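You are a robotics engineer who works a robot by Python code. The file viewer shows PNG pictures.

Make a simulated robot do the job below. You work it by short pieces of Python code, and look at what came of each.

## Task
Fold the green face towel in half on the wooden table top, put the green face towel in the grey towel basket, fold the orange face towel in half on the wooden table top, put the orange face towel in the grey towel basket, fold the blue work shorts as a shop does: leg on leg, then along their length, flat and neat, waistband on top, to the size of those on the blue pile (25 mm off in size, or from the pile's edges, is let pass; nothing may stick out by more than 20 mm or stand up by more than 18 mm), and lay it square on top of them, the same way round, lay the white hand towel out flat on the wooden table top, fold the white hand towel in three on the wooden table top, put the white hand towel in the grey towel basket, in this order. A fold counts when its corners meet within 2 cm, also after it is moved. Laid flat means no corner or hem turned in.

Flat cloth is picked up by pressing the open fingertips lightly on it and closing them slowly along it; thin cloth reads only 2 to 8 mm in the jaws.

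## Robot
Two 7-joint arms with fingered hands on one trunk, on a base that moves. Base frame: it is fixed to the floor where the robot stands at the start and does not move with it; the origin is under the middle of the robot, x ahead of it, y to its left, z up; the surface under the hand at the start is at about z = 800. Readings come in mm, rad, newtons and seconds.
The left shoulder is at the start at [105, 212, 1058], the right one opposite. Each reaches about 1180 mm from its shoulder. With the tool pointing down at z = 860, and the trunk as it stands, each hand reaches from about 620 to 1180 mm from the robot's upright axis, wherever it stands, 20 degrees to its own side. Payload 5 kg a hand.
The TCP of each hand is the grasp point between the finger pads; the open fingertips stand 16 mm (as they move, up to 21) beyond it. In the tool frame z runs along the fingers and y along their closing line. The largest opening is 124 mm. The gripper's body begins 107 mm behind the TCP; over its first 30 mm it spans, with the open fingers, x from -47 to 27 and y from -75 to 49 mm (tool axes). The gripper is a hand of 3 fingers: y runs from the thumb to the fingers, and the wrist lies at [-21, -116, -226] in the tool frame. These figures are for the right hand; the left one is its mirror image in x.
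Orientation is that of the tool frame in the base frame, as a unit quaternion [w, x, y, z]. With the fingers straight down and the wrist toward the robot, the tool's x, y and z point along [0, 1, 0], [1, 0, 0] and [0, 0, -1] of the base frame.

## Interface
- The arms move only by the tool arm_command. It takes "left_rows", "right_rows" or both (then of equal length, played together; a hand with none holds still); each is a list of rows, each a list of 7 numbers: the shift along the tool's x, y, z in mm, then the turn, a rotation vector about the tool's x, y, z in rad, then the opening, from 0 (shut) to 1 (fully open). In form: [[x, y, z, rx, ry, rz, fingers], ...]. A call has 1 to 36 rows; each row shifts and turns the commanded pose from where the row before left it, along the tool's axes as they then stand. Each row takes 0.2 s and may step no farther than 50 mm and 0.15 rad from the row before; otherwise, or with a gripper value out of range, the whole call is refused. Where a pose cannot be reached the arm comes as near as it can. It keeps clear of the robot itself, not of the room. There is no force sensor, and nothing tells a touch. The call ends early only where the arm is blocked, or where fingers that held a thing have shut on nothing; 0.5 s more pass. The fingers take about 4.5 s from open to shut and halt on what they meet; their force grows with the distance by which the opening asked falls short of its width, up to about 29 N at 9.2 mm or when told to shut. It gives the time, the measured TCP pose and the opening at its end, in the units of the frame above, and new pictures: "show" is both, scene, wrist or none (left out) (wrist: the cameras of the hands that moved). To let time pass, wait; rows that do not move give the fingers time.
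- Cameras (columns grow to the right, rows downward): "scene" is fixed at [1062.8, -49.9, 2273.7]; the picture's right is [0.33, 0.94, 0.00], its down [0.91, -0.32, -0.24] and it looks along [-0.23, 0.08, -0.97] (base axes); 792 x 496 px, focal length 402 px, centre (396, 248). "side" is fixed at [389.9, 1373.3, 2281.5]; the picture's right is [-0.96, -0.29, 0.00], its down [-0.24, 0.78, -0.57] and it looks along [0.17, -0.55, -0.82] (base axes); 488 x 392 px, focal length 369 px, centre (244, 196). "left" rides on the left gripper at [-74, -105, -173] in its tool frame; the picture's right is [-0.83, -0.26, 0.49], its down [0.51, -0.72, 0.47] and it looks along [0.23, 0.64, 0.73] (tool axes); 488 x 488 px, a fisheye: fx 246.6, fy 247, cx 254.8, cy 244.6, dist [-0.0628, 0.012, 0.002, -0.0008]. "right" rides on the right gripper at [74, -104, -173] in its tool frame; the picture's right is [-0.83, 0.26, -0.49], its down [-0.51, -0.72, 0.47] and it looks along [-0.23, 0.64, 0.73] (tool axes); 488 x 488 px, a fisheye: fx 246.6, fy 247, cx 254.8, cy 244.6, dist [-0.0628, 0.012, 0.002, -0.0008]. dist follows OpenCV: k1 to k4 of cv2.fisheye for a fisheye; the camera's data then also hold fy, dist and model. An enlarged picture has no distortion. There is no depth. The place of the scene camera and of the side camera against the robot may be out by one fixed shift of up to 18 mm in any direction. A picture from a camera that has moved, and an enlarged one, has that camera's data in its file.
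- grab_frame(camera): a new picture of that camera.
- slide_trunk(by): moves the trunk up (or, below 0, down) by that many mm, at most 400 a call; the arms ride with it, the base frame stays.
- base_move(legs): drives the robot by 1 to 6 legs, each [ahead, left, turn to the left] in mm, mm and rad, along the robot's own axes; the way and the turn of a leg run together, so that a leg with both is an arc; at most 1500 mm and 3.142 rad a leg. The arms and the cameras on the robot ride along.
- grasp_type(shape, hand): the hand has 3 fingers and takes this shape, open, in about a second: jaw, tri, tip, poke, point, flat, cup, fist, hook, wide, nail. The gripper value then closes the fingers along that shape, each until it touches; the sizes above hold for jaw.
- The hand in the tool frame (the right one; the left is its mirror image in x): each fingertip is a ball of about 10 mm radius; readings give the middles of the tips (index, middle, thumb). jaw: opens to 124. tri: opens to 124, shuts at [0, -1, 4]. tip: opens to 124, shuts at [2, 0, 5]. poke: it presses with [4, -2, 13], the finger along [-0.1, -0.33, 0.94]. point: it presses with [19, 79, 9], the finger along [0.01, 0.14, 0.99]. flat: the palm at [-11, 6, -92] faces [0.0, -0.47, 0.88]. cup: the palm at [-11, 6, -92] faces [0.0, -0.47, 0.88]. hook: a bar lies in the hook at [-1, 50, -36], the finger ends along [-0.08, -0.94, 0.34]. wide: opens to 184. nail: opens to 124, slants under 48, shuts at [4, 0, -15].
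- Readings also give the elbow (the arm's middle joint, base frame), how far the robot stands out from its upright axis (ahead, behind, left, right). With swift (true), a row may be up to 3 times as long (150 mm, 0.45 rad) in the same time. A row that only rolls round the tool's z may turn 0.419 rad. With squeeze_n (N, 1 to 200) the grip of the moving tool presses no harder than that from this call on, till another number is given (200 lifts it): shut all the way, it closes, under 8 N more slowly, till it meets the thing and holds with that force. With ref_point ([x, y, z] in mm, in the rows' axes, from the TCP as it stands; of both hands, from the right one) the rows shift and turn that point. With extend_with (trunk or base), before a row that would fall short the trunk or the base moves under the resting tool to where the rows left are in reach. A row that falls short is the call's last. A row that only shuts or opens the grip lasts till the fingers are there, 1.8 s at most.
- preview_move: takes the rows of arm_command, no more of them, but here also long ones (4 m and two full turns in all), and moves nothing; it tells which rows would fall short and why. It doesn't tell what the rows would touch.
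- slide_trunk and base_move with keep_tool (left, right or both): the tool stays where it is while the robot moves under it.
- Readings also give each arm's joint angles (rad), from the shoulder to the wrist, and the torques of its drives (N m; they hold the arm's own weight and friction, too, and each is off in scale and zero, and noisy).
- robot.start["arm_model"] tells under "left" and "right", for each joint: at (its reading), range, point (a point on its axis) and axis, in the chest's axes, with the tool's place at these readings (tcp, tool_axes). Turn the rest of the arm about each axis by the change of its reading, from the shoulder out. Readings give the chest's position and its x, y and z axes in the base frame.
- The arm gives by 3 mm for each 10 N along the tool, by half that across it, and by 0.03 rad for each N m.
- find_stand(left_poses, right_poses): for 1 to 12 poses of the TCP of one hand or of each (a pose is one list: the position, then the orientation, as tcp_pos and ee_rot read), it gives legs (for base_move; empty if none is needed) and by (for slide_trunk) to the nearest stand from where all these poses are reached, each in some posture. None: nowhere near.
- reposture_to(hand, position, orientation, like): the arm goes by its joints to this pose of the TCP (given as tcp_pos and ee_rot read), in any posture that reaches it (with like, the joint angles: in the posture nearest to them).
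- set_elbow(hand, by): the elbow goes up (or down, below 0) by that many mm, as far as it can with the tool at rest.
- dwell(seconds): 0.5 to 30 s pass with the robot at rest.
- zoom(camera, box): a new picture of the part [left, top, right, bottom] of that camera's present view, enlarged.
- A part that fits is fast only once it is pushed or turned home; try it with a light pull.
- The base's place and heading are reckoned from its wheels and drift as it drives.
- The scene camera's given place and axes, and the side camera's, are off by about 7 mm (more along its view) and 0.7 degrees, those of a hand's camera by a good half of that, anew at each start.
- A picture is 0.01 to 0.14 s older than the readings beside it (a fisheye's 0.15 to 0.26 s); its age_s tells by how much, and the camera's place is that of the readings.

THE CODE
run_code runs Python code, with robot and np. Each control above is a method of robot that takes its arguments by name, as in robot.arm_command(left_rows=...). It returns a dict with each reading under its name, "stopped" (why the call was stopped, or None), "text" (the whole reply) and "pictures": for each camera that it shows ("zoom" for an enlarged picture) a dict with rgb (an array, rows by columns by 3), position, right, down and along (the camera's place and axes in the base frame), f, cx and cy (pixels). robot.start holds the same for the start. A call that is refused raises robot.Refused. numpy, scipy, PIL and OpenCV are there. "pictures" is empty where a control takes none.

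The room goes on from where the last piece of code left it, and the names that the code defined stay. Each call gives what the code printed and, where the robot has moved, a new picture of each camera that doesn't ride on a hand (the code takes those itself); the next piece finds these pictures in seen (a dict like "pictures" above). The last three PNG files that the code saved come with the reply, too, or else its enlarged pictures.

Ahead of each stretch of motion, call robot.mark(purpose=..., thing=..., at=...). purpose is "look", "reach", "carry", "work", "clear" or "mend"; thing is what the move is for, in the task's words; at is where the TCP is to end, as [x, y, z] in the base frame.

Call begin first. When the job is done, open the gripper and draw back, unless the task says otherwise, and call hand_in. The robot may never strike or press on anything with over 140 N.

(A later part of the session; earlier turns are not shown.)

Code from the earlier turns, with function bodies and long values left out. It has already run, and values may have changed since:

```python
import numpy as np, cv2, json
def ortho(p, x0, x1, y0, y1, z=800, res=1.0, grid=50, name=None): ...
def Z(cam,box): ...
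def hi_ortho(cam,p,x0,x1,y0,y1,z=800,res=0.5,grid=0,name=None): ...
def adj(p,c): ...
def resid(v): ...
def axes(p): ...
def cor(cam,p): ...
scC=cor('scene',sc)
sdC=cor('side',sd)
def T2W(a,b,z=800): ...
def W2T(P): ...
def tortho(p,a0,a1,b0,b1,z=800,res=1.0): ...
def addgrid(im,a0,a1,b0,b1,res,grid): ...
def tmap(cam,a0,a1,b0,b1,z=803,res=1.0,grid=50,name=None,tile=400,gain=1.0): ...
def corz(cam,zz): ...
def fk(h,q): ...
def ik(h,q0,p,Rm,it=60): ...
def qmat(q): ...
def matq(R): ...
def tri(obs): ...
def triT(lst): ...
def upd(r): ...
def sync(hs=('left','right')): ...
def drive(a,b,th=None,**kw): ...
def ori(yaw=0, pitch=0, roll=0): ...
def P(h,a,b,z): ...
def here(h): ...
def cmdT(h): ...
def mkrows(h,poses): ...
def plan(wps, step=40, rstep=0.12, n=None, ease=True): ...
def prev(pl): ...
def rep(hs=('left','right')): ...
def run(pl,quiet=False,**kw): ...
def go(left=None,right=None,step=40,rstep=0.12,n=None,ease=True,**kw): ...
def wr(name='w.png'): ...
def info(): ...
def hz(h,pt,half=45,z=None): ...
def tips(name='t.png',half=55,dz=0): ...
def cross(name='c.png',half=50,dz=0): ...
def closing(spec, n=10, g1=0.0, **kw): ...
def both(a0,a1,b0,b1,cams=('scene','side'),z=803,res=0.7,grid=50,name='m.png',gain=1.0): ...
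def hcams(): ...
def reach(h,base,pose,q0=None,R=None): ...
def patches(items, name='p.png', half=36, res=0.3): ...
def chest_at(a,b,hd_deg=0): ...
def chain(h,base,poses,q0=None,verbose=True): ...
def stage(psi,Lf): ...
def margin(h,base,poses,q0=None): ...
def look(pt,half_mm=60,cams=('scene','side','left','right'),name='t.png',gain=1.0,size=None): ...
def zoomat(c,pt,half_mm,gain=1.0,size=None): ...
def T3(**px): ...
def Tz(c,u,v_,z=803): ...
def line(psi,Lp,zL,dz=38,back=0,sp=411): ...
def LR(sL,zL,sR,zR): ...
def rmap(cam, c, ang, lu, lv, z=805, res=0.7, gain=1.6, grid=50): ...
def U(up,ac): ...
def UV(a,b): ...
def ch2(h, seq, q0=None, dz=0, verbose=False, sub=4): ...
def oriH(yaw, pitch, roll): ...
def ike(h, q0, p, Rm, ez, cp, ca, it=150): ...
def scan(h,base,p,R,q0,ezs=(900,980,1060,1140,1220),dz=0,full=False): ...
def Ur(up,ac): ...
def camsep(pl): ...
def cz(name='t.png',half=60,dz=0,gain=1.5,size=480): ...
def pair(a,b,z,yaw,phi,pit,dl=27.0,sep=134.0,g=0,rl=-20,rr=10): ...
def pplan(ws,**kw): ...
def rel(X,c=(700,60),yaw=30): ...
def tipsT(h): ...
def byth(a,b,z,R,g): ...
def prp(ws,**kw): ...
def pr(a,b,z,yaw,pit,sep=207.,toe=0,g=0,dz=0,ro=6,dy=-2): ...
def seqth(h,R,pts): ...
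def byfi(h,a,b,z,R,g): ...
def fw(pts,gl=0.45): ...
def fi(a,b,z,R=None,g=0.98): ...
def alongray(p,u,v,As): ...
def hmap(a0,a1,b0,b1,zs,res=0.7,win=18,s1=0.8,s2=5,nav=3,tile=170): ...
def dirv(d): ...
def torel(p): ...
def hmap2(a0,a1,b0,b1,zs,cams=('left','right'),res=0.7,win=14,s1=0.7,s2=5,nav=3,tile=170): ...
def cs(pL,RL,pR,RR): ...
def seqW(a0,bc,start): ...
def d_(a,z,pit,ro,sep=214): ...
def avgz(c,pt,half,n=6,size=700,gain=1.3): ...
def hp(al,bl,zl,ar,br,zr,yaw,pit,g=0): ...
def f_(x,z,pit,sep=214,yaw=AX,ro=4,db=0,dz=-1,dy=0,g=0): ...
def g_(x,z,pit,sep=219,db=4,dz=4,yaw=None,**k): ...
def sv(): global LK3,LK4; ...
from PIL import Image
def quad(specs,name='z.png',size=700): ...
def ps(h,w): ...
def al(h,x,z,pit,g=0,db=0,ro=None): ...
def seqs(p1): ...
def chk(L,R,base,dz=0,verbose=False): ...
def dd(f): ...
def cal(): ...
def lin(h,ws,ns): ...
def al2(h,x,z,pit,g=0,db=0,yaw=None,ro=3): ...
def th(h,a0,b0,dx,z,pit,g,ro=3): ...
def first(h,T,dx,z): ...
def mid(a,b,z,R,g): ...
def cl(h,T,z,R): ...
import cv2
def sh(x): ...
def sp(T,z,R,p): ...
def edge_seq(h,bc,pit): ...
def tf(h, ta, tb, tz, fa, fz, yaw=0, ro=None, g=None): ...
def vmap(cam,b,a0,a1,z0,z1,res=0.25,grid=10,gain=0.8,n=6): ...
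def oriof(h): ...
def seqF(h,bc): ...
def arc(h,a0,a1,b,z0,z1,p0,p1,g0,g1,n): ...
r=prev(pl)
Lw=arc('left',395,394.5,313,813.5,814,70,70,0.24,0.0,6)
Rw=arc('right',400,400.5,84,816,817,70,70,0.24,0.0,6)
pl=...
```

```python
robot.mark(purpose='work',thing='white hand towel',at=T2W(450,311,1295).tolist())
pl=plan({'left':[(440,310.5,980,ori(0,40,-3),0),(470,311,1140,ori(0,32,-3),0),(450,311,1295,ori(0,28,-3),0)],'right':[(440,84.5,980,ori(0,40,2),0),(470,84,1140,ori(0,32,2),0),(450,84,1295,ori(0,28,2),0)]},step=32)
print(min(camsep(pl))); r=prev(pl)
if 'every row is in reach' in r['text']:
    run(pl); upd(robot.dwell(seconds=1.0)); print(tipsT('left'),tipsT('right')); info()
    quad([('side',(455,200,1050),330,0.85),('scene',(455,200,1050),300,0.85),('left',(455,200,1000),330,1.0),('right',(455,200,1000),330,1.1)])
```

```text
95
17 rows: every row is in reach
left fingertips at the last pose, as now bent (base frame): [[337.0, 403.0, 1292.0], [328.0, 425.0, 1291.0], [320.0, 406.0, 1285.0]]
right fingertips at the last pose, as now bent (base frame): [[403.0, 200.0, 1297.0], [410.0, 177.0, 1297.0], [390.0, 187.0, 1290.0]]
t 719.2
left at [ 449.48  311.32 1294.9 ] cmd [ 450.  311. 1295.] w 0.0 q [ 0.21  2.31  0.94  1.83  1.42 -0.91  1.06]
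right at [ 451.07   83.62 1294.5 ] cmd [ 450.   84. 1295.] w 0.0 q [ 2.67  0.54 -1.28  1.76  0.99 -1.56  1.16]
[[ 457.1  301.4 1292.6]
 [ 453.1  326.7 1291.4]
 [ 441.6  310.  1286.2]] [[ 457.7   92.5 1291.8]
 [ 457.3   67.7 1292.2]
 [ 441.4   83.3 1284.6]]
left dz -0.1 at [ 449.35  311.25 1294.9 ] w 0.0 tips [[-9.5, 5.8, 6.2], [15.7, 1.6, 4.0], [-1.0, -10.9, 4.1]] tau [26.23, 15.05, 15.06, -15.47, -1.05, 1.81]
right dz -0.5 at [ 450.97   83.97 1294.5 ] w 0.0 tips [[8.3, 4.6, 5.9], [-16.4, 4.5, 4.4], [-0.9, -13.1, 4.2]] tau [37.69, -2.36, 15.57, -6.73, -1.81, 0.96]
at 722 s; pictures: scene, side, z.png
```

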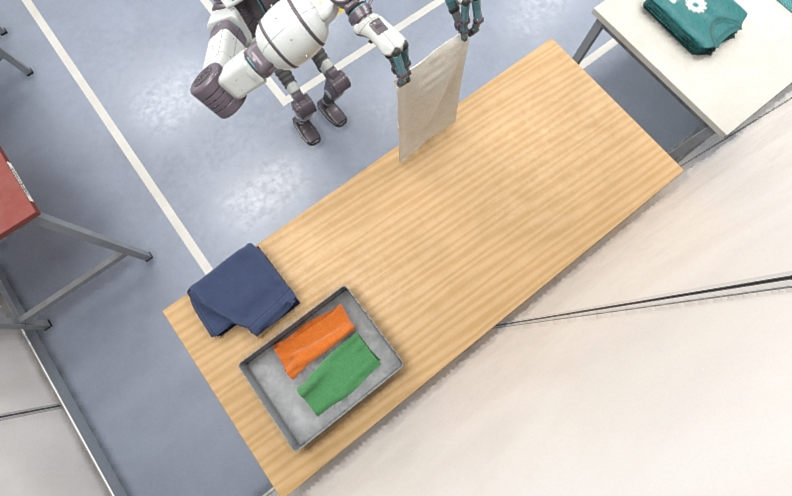

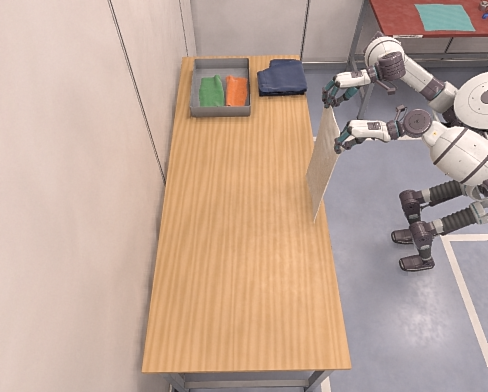

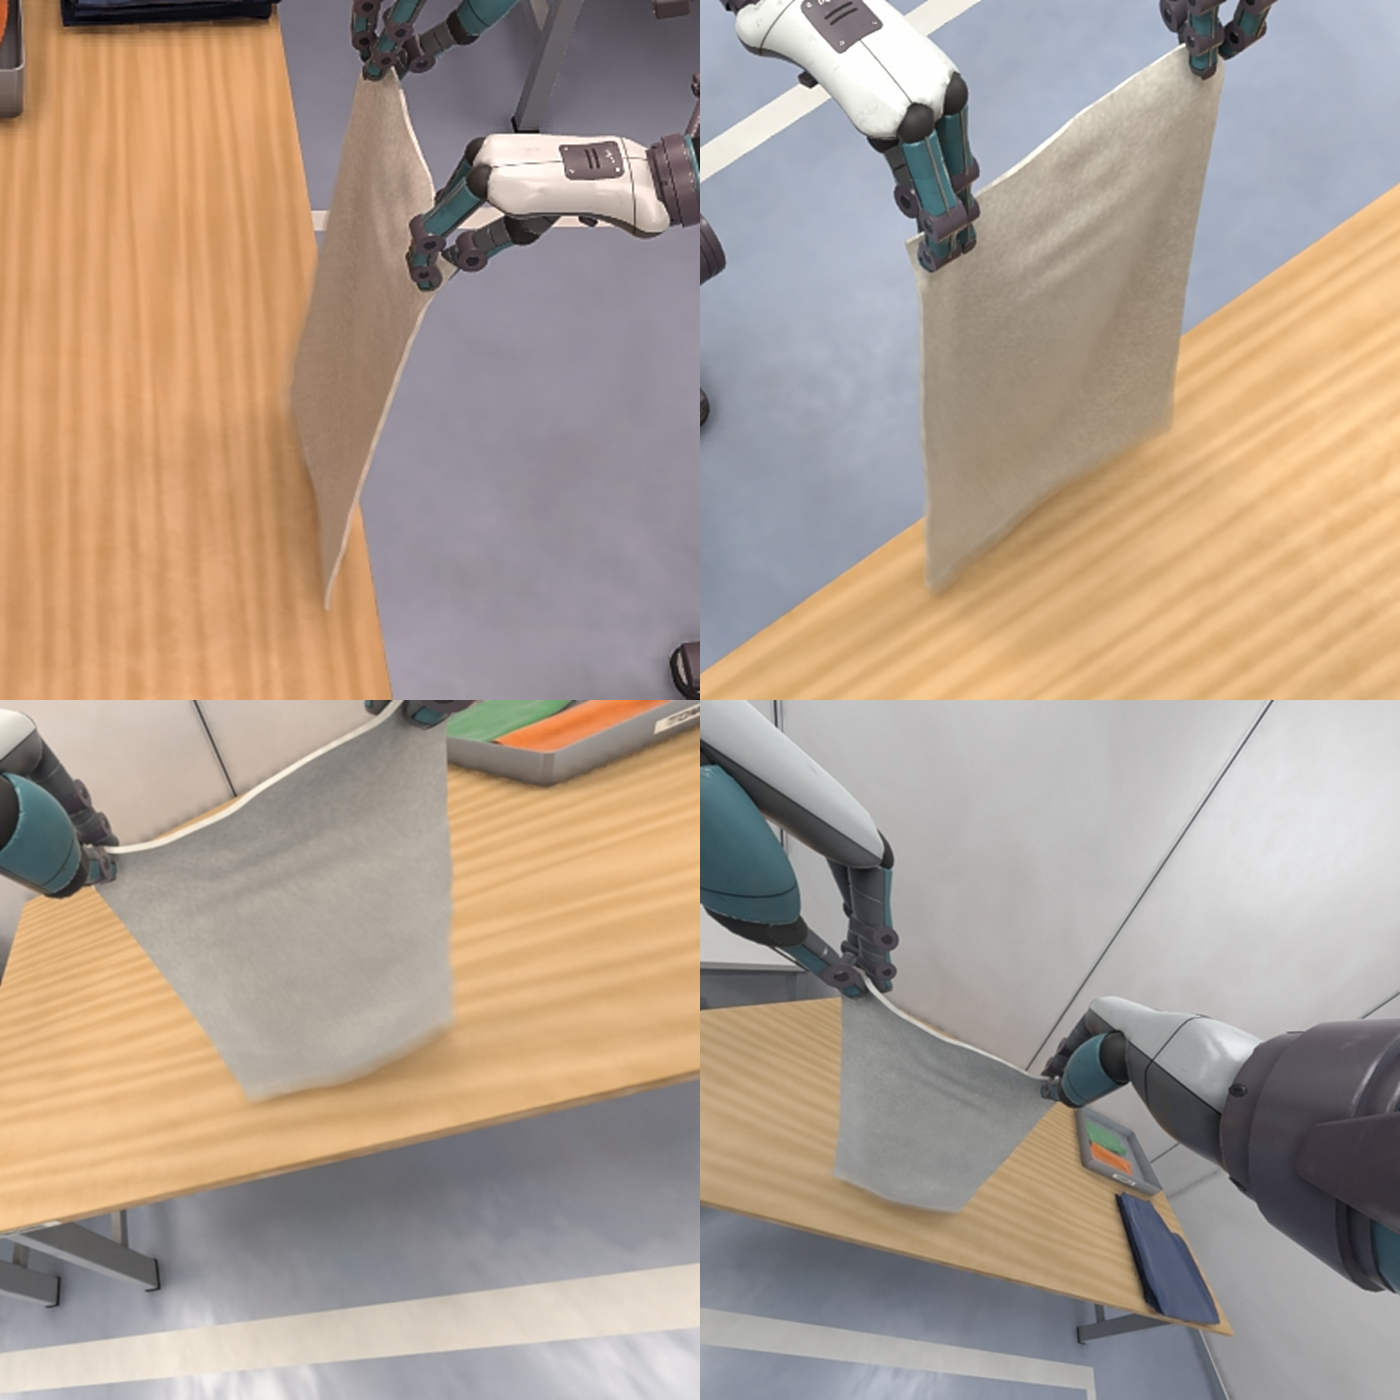

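```python
upd(robot.dwell(seconds=2.0))
CS=W2T(np.array(scC['position'],float)); CD=W2T(np.array(sdC['position'],float)); print(CS,CD)
def solve3(z,ps,pd):
    A=np.zeros((3,3)); B=np.zeros(3)
    for c,p in ((CS,ps),(CD,pd)):
        d=np.array([p[0],p[1],z])-c; d/=np.linalg.norm(d); M=np.eye(3)-np.outer(d,d); A+=M; B+=M@c
    return np.linalg.solve(A,B).round(1)
def pat(items,half=40,res=0.25,grid=10,gain=0.8,name='p.png',cols=4):
    ims=[]
    for cam,a,b,z in items:
        im=tmap(cam,a-half,a+half,b-half,b+half,z=z,res=res,grid=0,gain=gain); n=int(2*half/res)
        im=addgrid(im[:n,:n].copy(),a-half,a+half,b-half,b+half,res,grid)
        cv2.putText(im,'%s z%d'%(cam,z),(n-110,n-6),cv2.FONT_HERSHEY_SIMPLEX,0.5,(0,0,255),1); im[:,-2:]=0; im[-2:]=0; ims.append(im)
    while len(ims)%cols: ims.append(np.zeros_like(ims[0]))
    Image.fromarray(np.vstack([np.hstack(ims[i:i+cols]) for i in range(0,len(ims),cols)])).save(name)
pat([(c,460,b,830) for b in (335,60) for c in ('scene','side')]+[(c,445,b,1300) for b in (335,60) for c in ('scene','side')],half=45,res=0.26)
```

```text
[1006.82 -364.63 2264.06] [ 788.86 1192.81 2274.15]
at 726 s; pictures: scene, side, p.png
```

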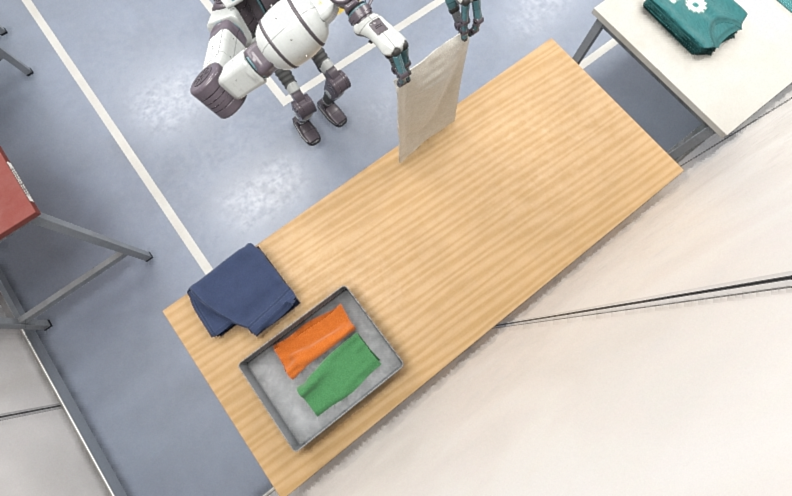

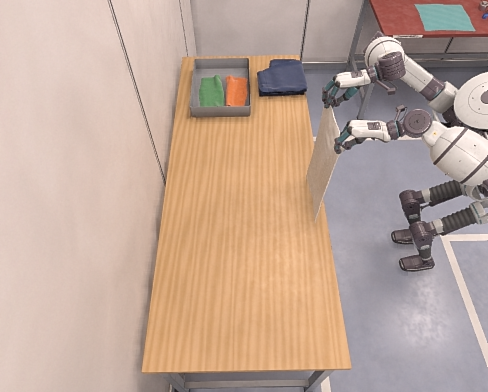

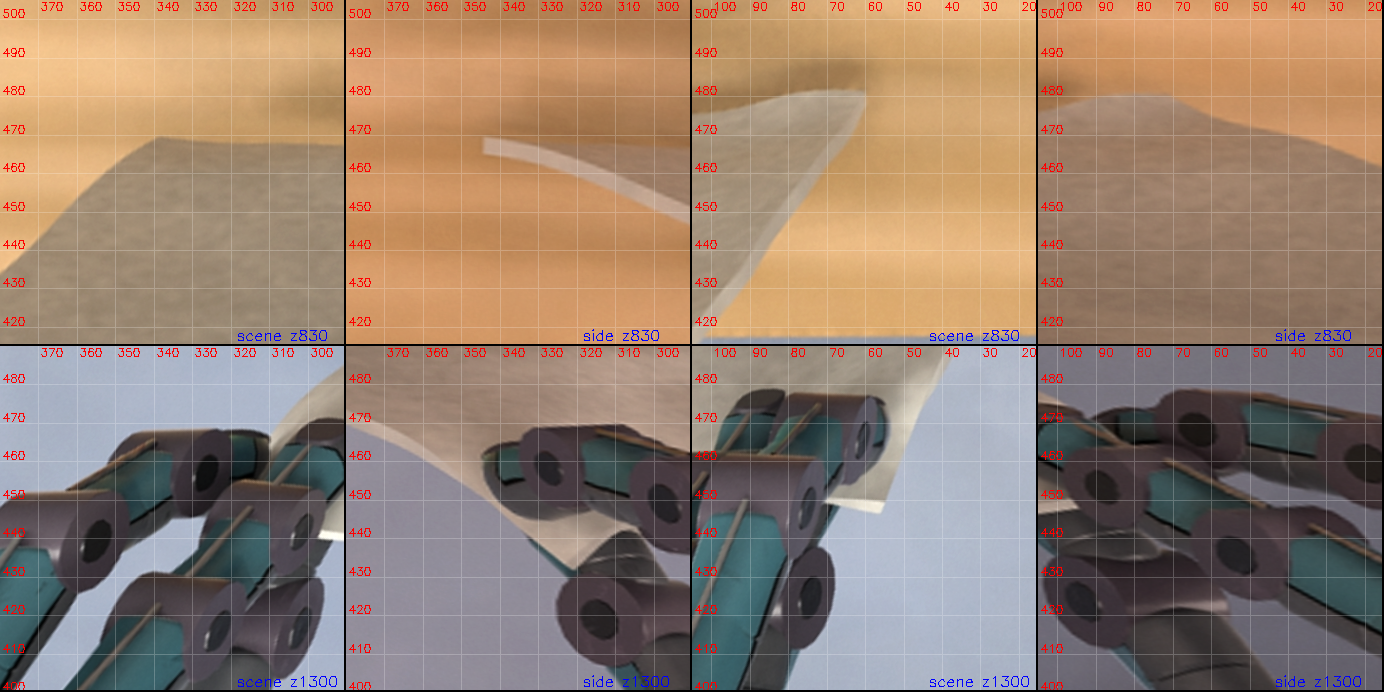

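```python
robot.mark(purpose='work',thing='white hand towel',at=T2W(545,311,1152).tolist())
def two(pts,dz=2.5,da=0,bL=311,bR=84):
    return {'left':[(a-da,bL,z-dz,ori(0,p,-3),0) for a,z,p in pts],'right':[(a+da,bR,z+dz,ori(0,p,2),0) for a,z,p in pts]}
pl=plan(two([(388,1286,25)]),step=12); print(len(pl['left'])); run(pl)
pl=plan(two([(402,1268,24),(432,1254,22),(470,1228,20),(548,1154,12)]),step=16)
print(min(camsep(pl))); r=prev(pl)
if 'every row is in reach' in r['text']:
    run(pl); info()
    both(380,620,20,380,cams=('scene','side'),z=803,res=0.5,grid=20,gain=0.8,name='m.png')
    Image.fromarray(np.vstack([vmap('side',337,390,620,790,900,res=0.25,n=3),vmap('scene',60,390,620,790,900,res=0.25,n=3)])).save('v.png')
```

```text
8
t 727.6
left at [ 388.03  311.13 1283.8 ] cmd [ 388.   311.  1283.5] w 0.0 q [ 0.3   2.25  0.93  1.95  1.46 -0.99  1.07]
right at [ 389.74   82.46 1287.7 ] cmd [ 388.    84.  1288.5] w 0.0 q [ 2.69  0.56 -1.24  1.87  1.08 -1.67  1.22]
97
17 rows: every row is in reach
left fingertips at the last pose, as now bent (base frame): [[430.0, 432.0, 1147.0], [420.0, 454.0, 1147.0], [412.0, 435.0, 1146.0]]
right fingertips at the last pose, as now bent (base frame): [[496.0, 229.0, 1156.0], [503.0, 206.0, 1156.0], [481.0, 216.0, 1154.0]]
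t 731.4
left at [ 548.69  311.65 1151.6 ] cmd [ 548.   311.  1151.5] w 0.0 q [-0.05  2.44  0.9   1.59  1.61 -0.86  0.89]
right at [ 549.7   83.4 1155.4] cmd [ 548.    84.  1156.5] w 0.0 q [ 2.51  0.47 -1.35  1.51  1.08 -1.48  1.03]
left dz 0.1 at [ 548.69  311.65 1151.6 ] w 0.0 tips [[-9.5, 5.8, 6.2], [15.7, 1.6, 4.0], [-1.0, -10.9, 4.1]] tau [36.2, 11.14, 16.18, -13.95, -0.68, 1.92]
right dz -1.1 at [ 549.7   83.4 1155.4] w 0.0 tips [[8.3, 4.6, 5.9], [-16.6, 5.5, 3.5], [-0.9, -13.1, 4.2]] tau [43.55, -3.69, 15.42, -2.46, -1.4, 1.26]
at 732 s; pictures: scene, side, m.png, v.png
```

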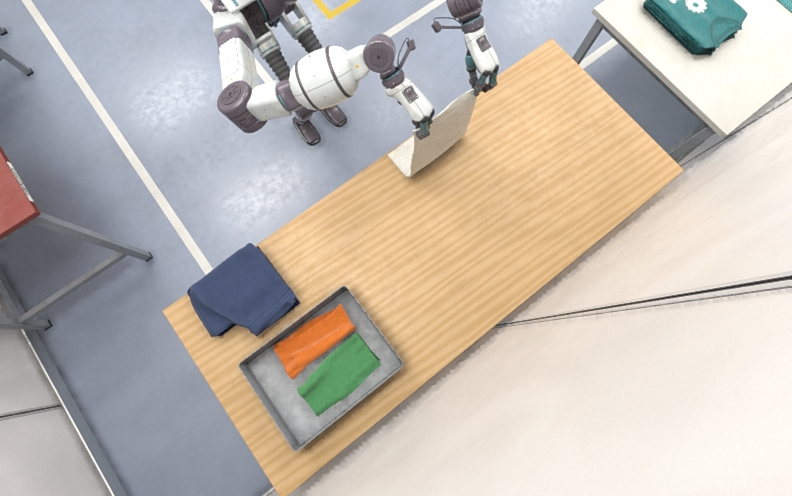

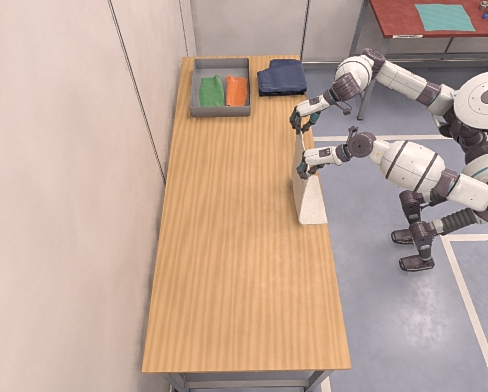

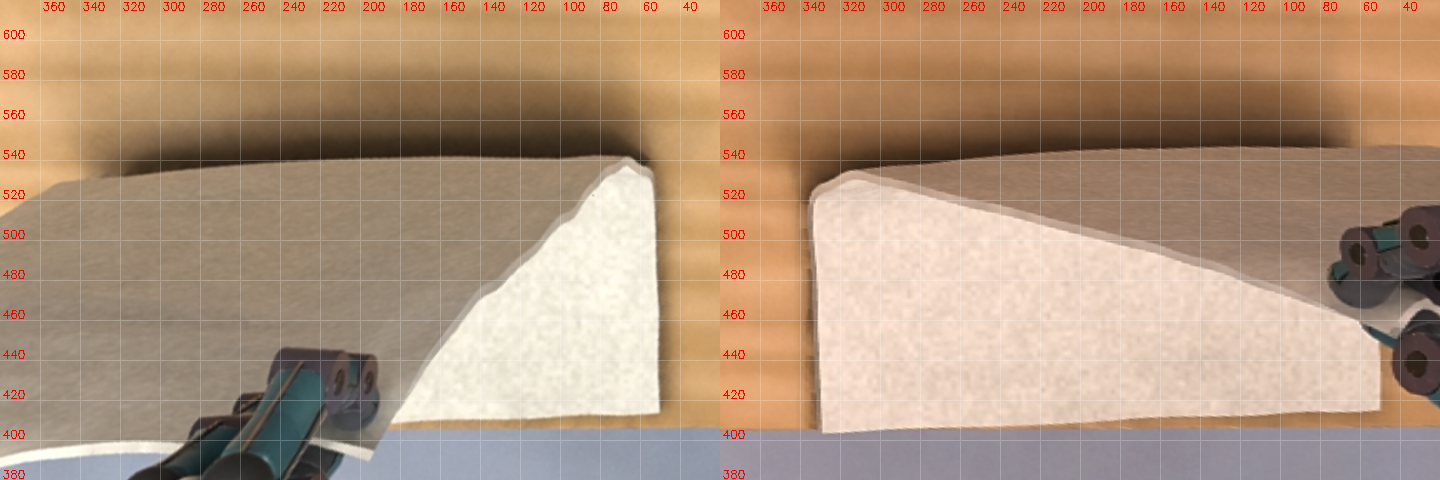

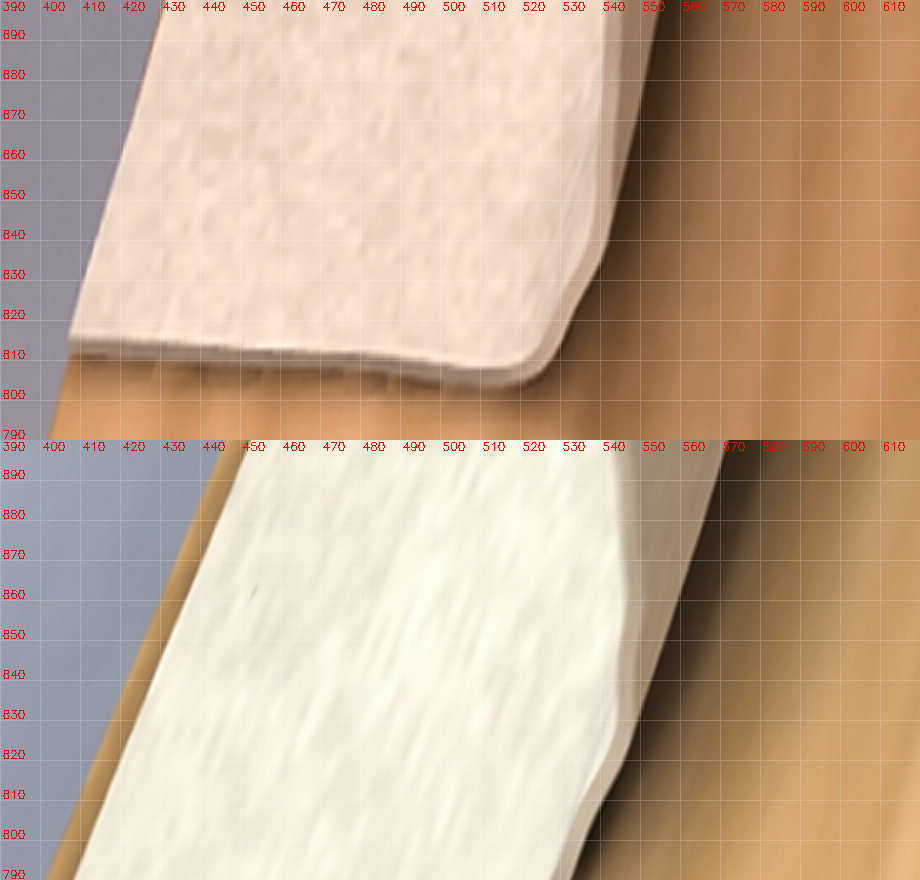

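```python
def two2(pts,dz=2.5,da=4,dl=0,dr=0,db=0):
    out={'left':[],'right':[]}
    for a,z,p in pts:
        bc=192.5+0.035*(a-409)+db
        out['left'].append((a-da+dl,bc+113.5,z-dz,ori(2,p,-3),0)); out['right'].append((a+da+dr,bc-113.5,z+dz,ori(2,p,2),0))
    return out
robot.mark(purpose='work',thing='white hand towel',at=T2W(470,308,1030).tolist())
pl=plan(two2([(570,1126,10),(545,1100,8),(476,1032,4)]),step=15)
print(min(camsep(pl))); r=prev(pl)
def prof(a0=390,a1=620,z1=880,bl=335,br=54):
    Image.fromarray(np.vstack([vmap('side',bl,a0,a1,790,z1,res=0.2,n=4),vmap('scene',br,a0,a1,790,z1,res=0.2,n=4)])).save('v.png')
if 'every row is in reach' in r['text']:
    run(pl); info()
    both(380,620,20,380,cams=('scene','side'),z=808,res=0.5,grid=20,gain=0.8,name='m.png'); prof()
```

```text
97
15 rows: every row is in reach
left fingertips at the last pose, as now bent (base frame): [[358.0, 407.0, 1024.0], [347.0, 428.0, 1025.0], [340.0, 409.0, 1025.0]]
right fingertips at the last pose, as now bent (base frame): [[430.0, 206.0, 1033.0], [438.0, 183.0, 1035.0], [416.0, 192.0, 1034.0]]
t 735.9
left at [ 471.92  308.71 1029.5 ] cmd [ 472.    308.35 1029.5 ] w 0.0 q [-0.11  2.33  0.89  1.84  1.47 -0.94  1.09]
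right at [ 480.93   80.26 1033.5 ] cmd [ 480.     81.34 1034.5 ] w 0.0 q [ 2.39  0.56 -1.37  1.75  1.12 -1.51  1.15]
left dz 0.0 at [ 471.92  308.71 1029.5 ] w 0.0 tips [[-9.5, 5.8, 6.2], [15.7, 1.6, 4.0], [-1.0, -10.9, 4.1]] tau [33.0, 12.58, 16.86, -12.76, -0.6, 1.31]
right dz -1.0 at [ 480.93   80.26 1033.5 ] w 0.0 tips [[8.3, 4.6, 5.9], [-16.6, 5.5, 3.5], [-0.9, -13.1, 4.2]] tau [43.04, -3.24, 17.57, -3.28, -1.21, 0.73]
at 737 s; pictures: scene, side, m.png, v.png
```

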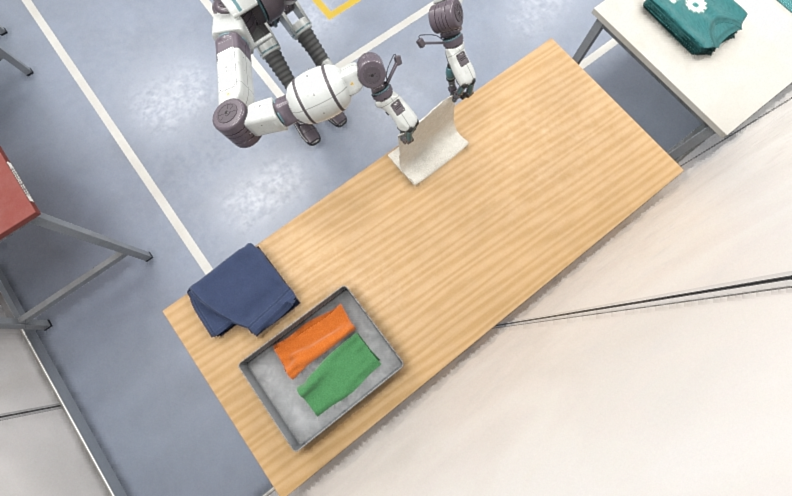

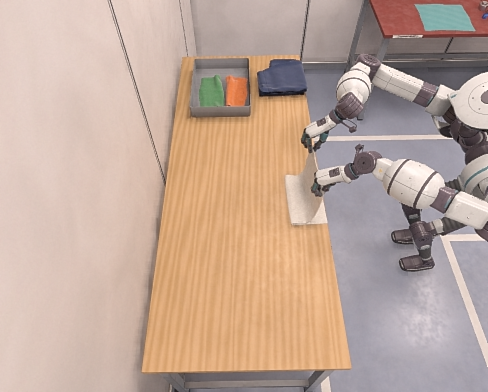

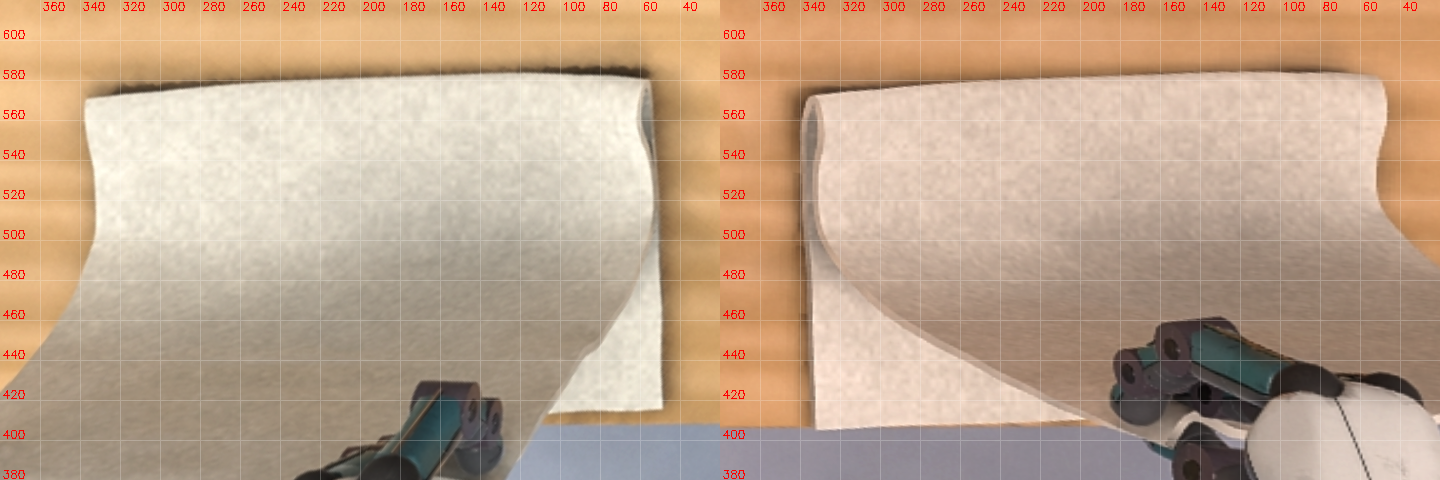

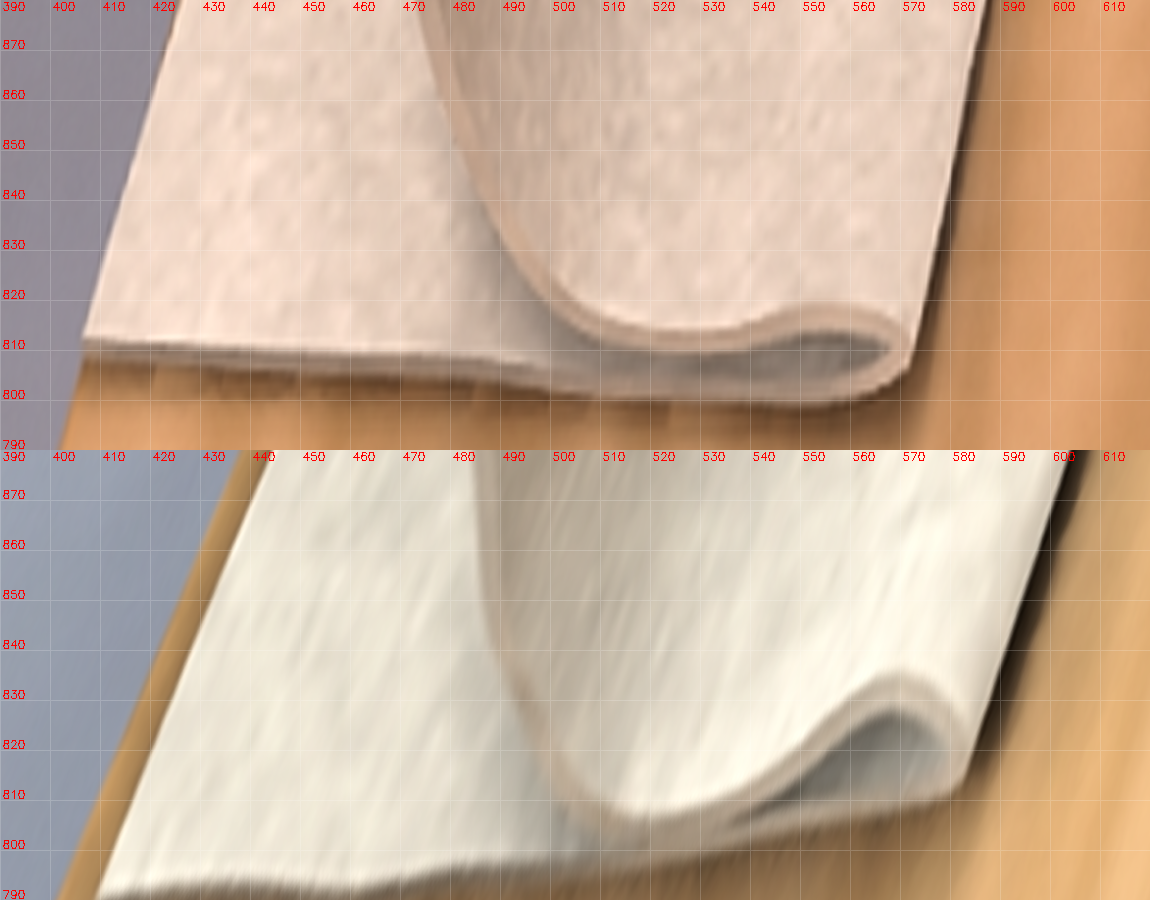

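```python
robot.mark(purpose='work',thing='white hand towel',at=T2W(446,307,1024).tolist())
pl=plan(two2([(494,1064,5),(512,1089,6),(495,1072,5),(450,1027,3)]),step=13)
print(min(camsep(pl))); run(pl); info()
both(380,620,20,380,cams=('scene','side'),z=808,res=0.5,grid=20,gain=0.8,name='m.png'); prof()
```

```text
97
t 740.4
left at [ 446.59  308.45 1024.  ] cmd [ 446.    307.44 1024.5 ] w 0.0 q [-0.08  2.31  0.89  1.91  1.47 -0.96  1.11]
right at [ 454.78   79.74 1028.8 ] cmd [ 454.     80.44 1029.5 ] w 0.0 q [ 2.4   0.58 -1.37  1.8   1.15 -1.54  1.18]
left dz -0.5 at [ 446.59  308.45 1024.  ] w 0.0 tips [[-9.5, 5.8, 6.2], [15.7, 1.6, 4.0], [-1.0, -10.9, 4.1]] tau [31.81, 13.26, 16.45, -12.26, -0.63, 1.27]
right dz -0.7 at [ 454.78   79.74 1028.8 ] w 0.0 tips [[8.3, 4.6, 5.9], [-16.6, 5.5, 3.5], [-0.9, -13.1, 4.2]] tau [41.56, -2.85, 16.97, -3.46, -1.13, 0.71]
at 741 s; pictures: scene, side, m.png, v.png
```

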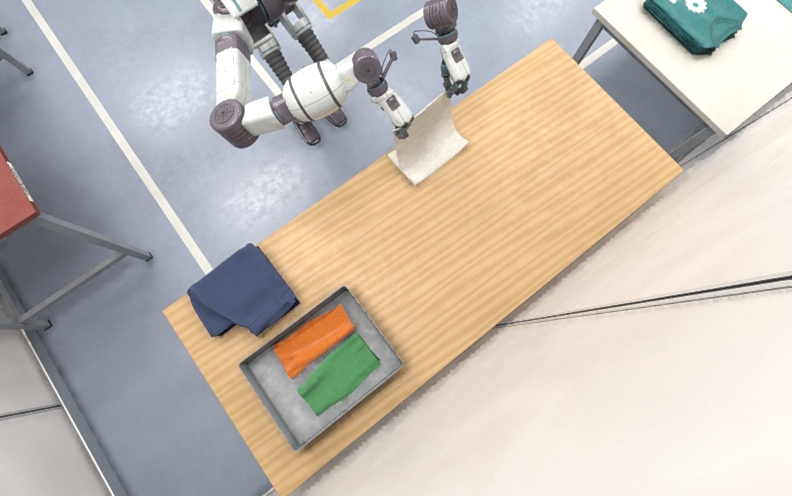

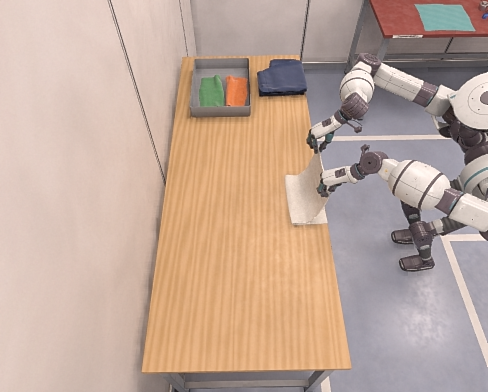

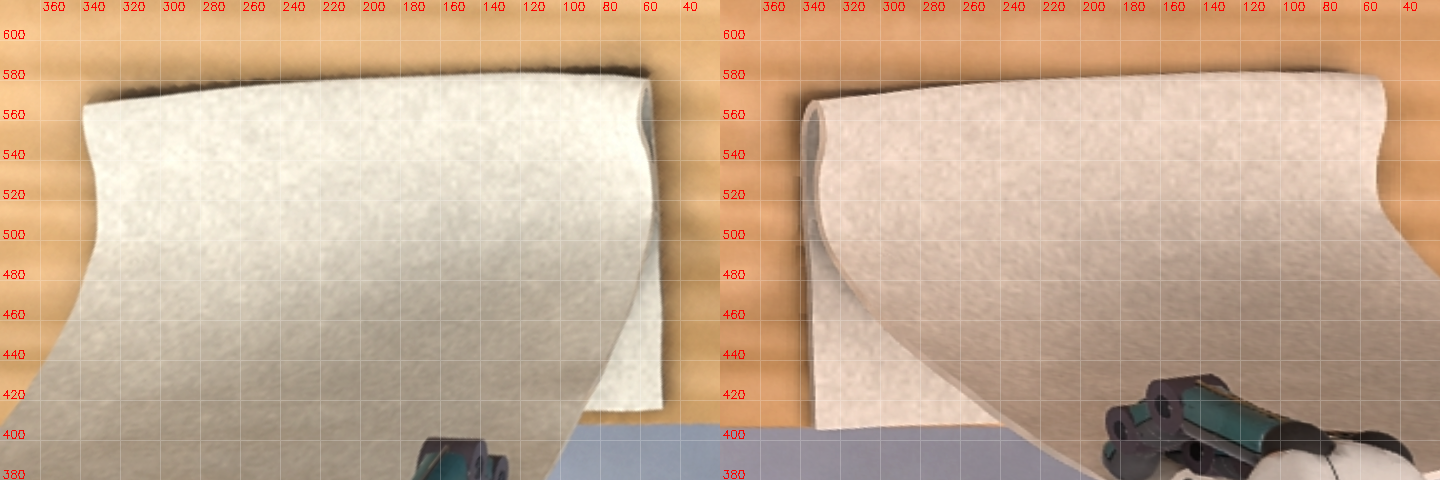

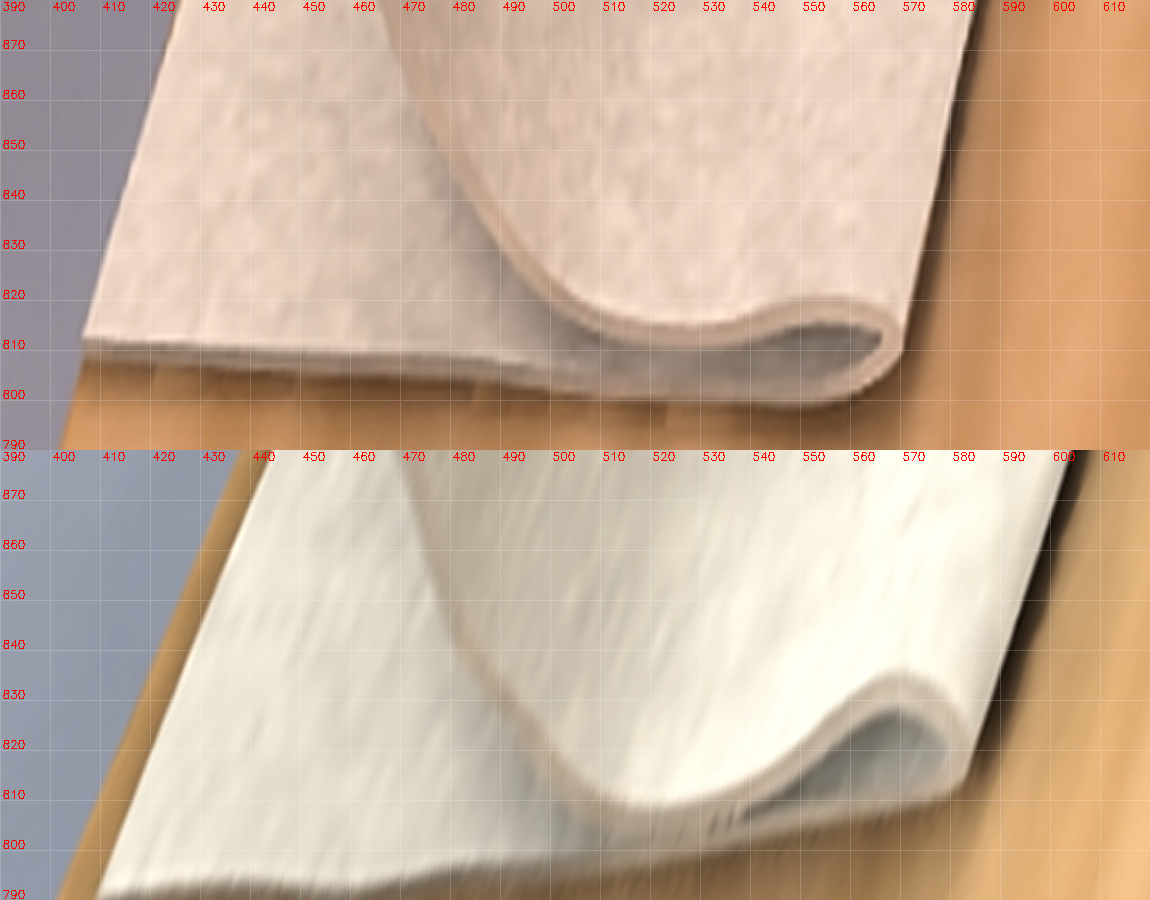

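```python
def enh(im,sig=6,k=6):
    g=np.asarray(im).astype(np.float32).mean(2); a=cv2.GaussianBlur(g,(0,0),sig); b=cv2.GaussianBlur(g,(0,0),sig*4)
    return np.clip(128+k*3*(a-b),0,255).astype(np.uint8)
m=np.mean([tmap('scene',470,600,40,350,z=812,res=0.25,grid=0).astype(np.float32) for _ in range(8)],0)
Image.fromarray(np.vstack([addgrid(m.astype(np.uint8),470,600,40,350,0.25,20),np.repeat(enh(m)[...,None],3,2)])).save('m.png')
quad([('side',(545,337,812),45,0.9),('scene',(555,57,812),45,0.9),('left',(452,200,920),170,1.0),('right',(452,200,920),170,1.1)])
```

```text
at 741 s; pictures: m.png, z.png
```

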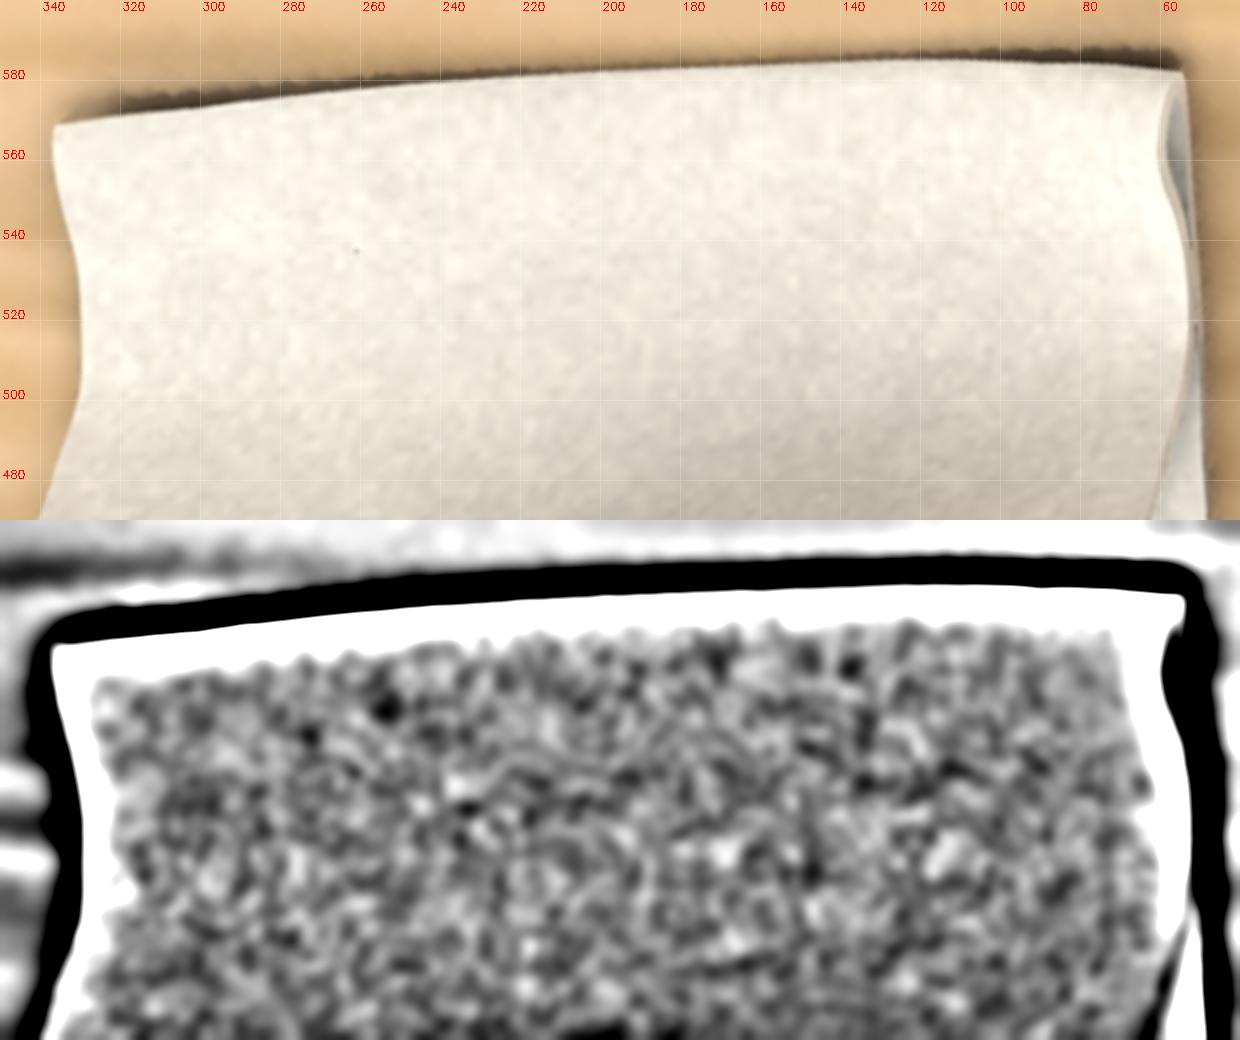

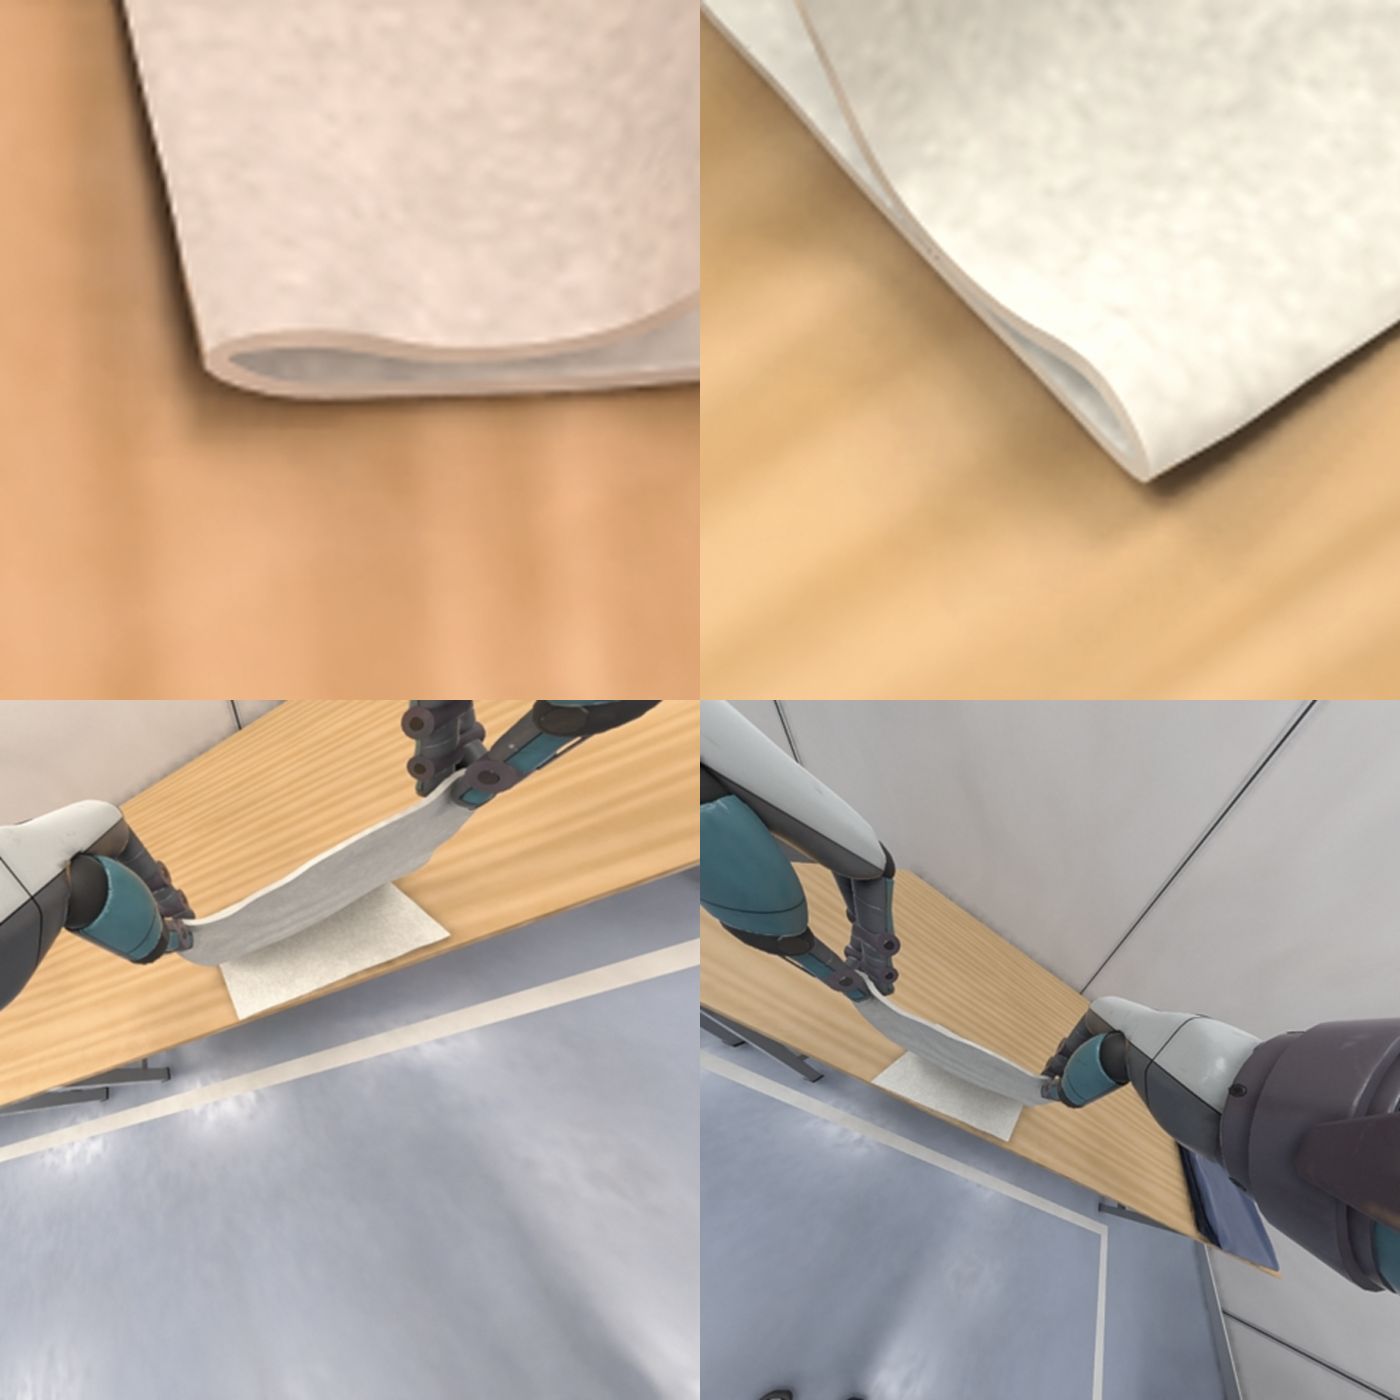

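```python
robot.mark(purpose='work',thing='white hand towel',at=T2W(352,304,940).tolist())
pl=plan(two2([(405,980,10),(356,942,18)]),step=14)
print(min(camsep(pl))); r=prev(pl)
if 'every row is in reach' in r['text']:
    run(pl); info()
    both(360,600,20,380,cams=('scene','side'),z=808,res=0.5,grid=20,gain=0.8,name='m.png'); prof(370,600)
```

```text
97
12 rows: every row is in reach
left fingertips at the last pose, as now bent (base frame): [[246.0, 367.0, 936.0], [235.0, 389.0, 935.0], [228.0, 370.0, 932.0]]
right fingertips at the last pose, as now bent (base frame): [[318.0, 166.0, 945.0], [325.0, 143.0, 946.0], [304.0, 153.0, 941.0]]
t 743.9
left at [352.   304.47 939.  ] cmd [352.   304.15 939.5 ] w 0.0 q [-0.11  2.11  0.8   2.35  0.8  -1.02  1.61]
right at [360.18  76.4  943.7 ] cmd [360.    77.15 944.5 ] w 0.0 q [ 2.29  0.7  -1.48  2.26  0.74 -1.56  1.51]
left dz -0.5 at [352.   304.47 939.  ] w 0.0 tips [[-9.5, 5.8, 6.2], [15.7, 1.6, 4.0], [-1.0, -10.9, 4.1]] tau [26.07, 15.19, 15.67, -8.77, -1.2, 0.45]
right dz -0.8 at [360.18  76.4  943.7 ] w 0.0 tips [[8.3, 4.6, 5.9], [-16.6, 5.5, 3.5], [-0.9, -13.1, 4.2]] tau [35.87, -0.79, 15.63, -1.19, -1.75, 0.3]
at 744 s; pictures: scene, side, m.png, v.png
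```

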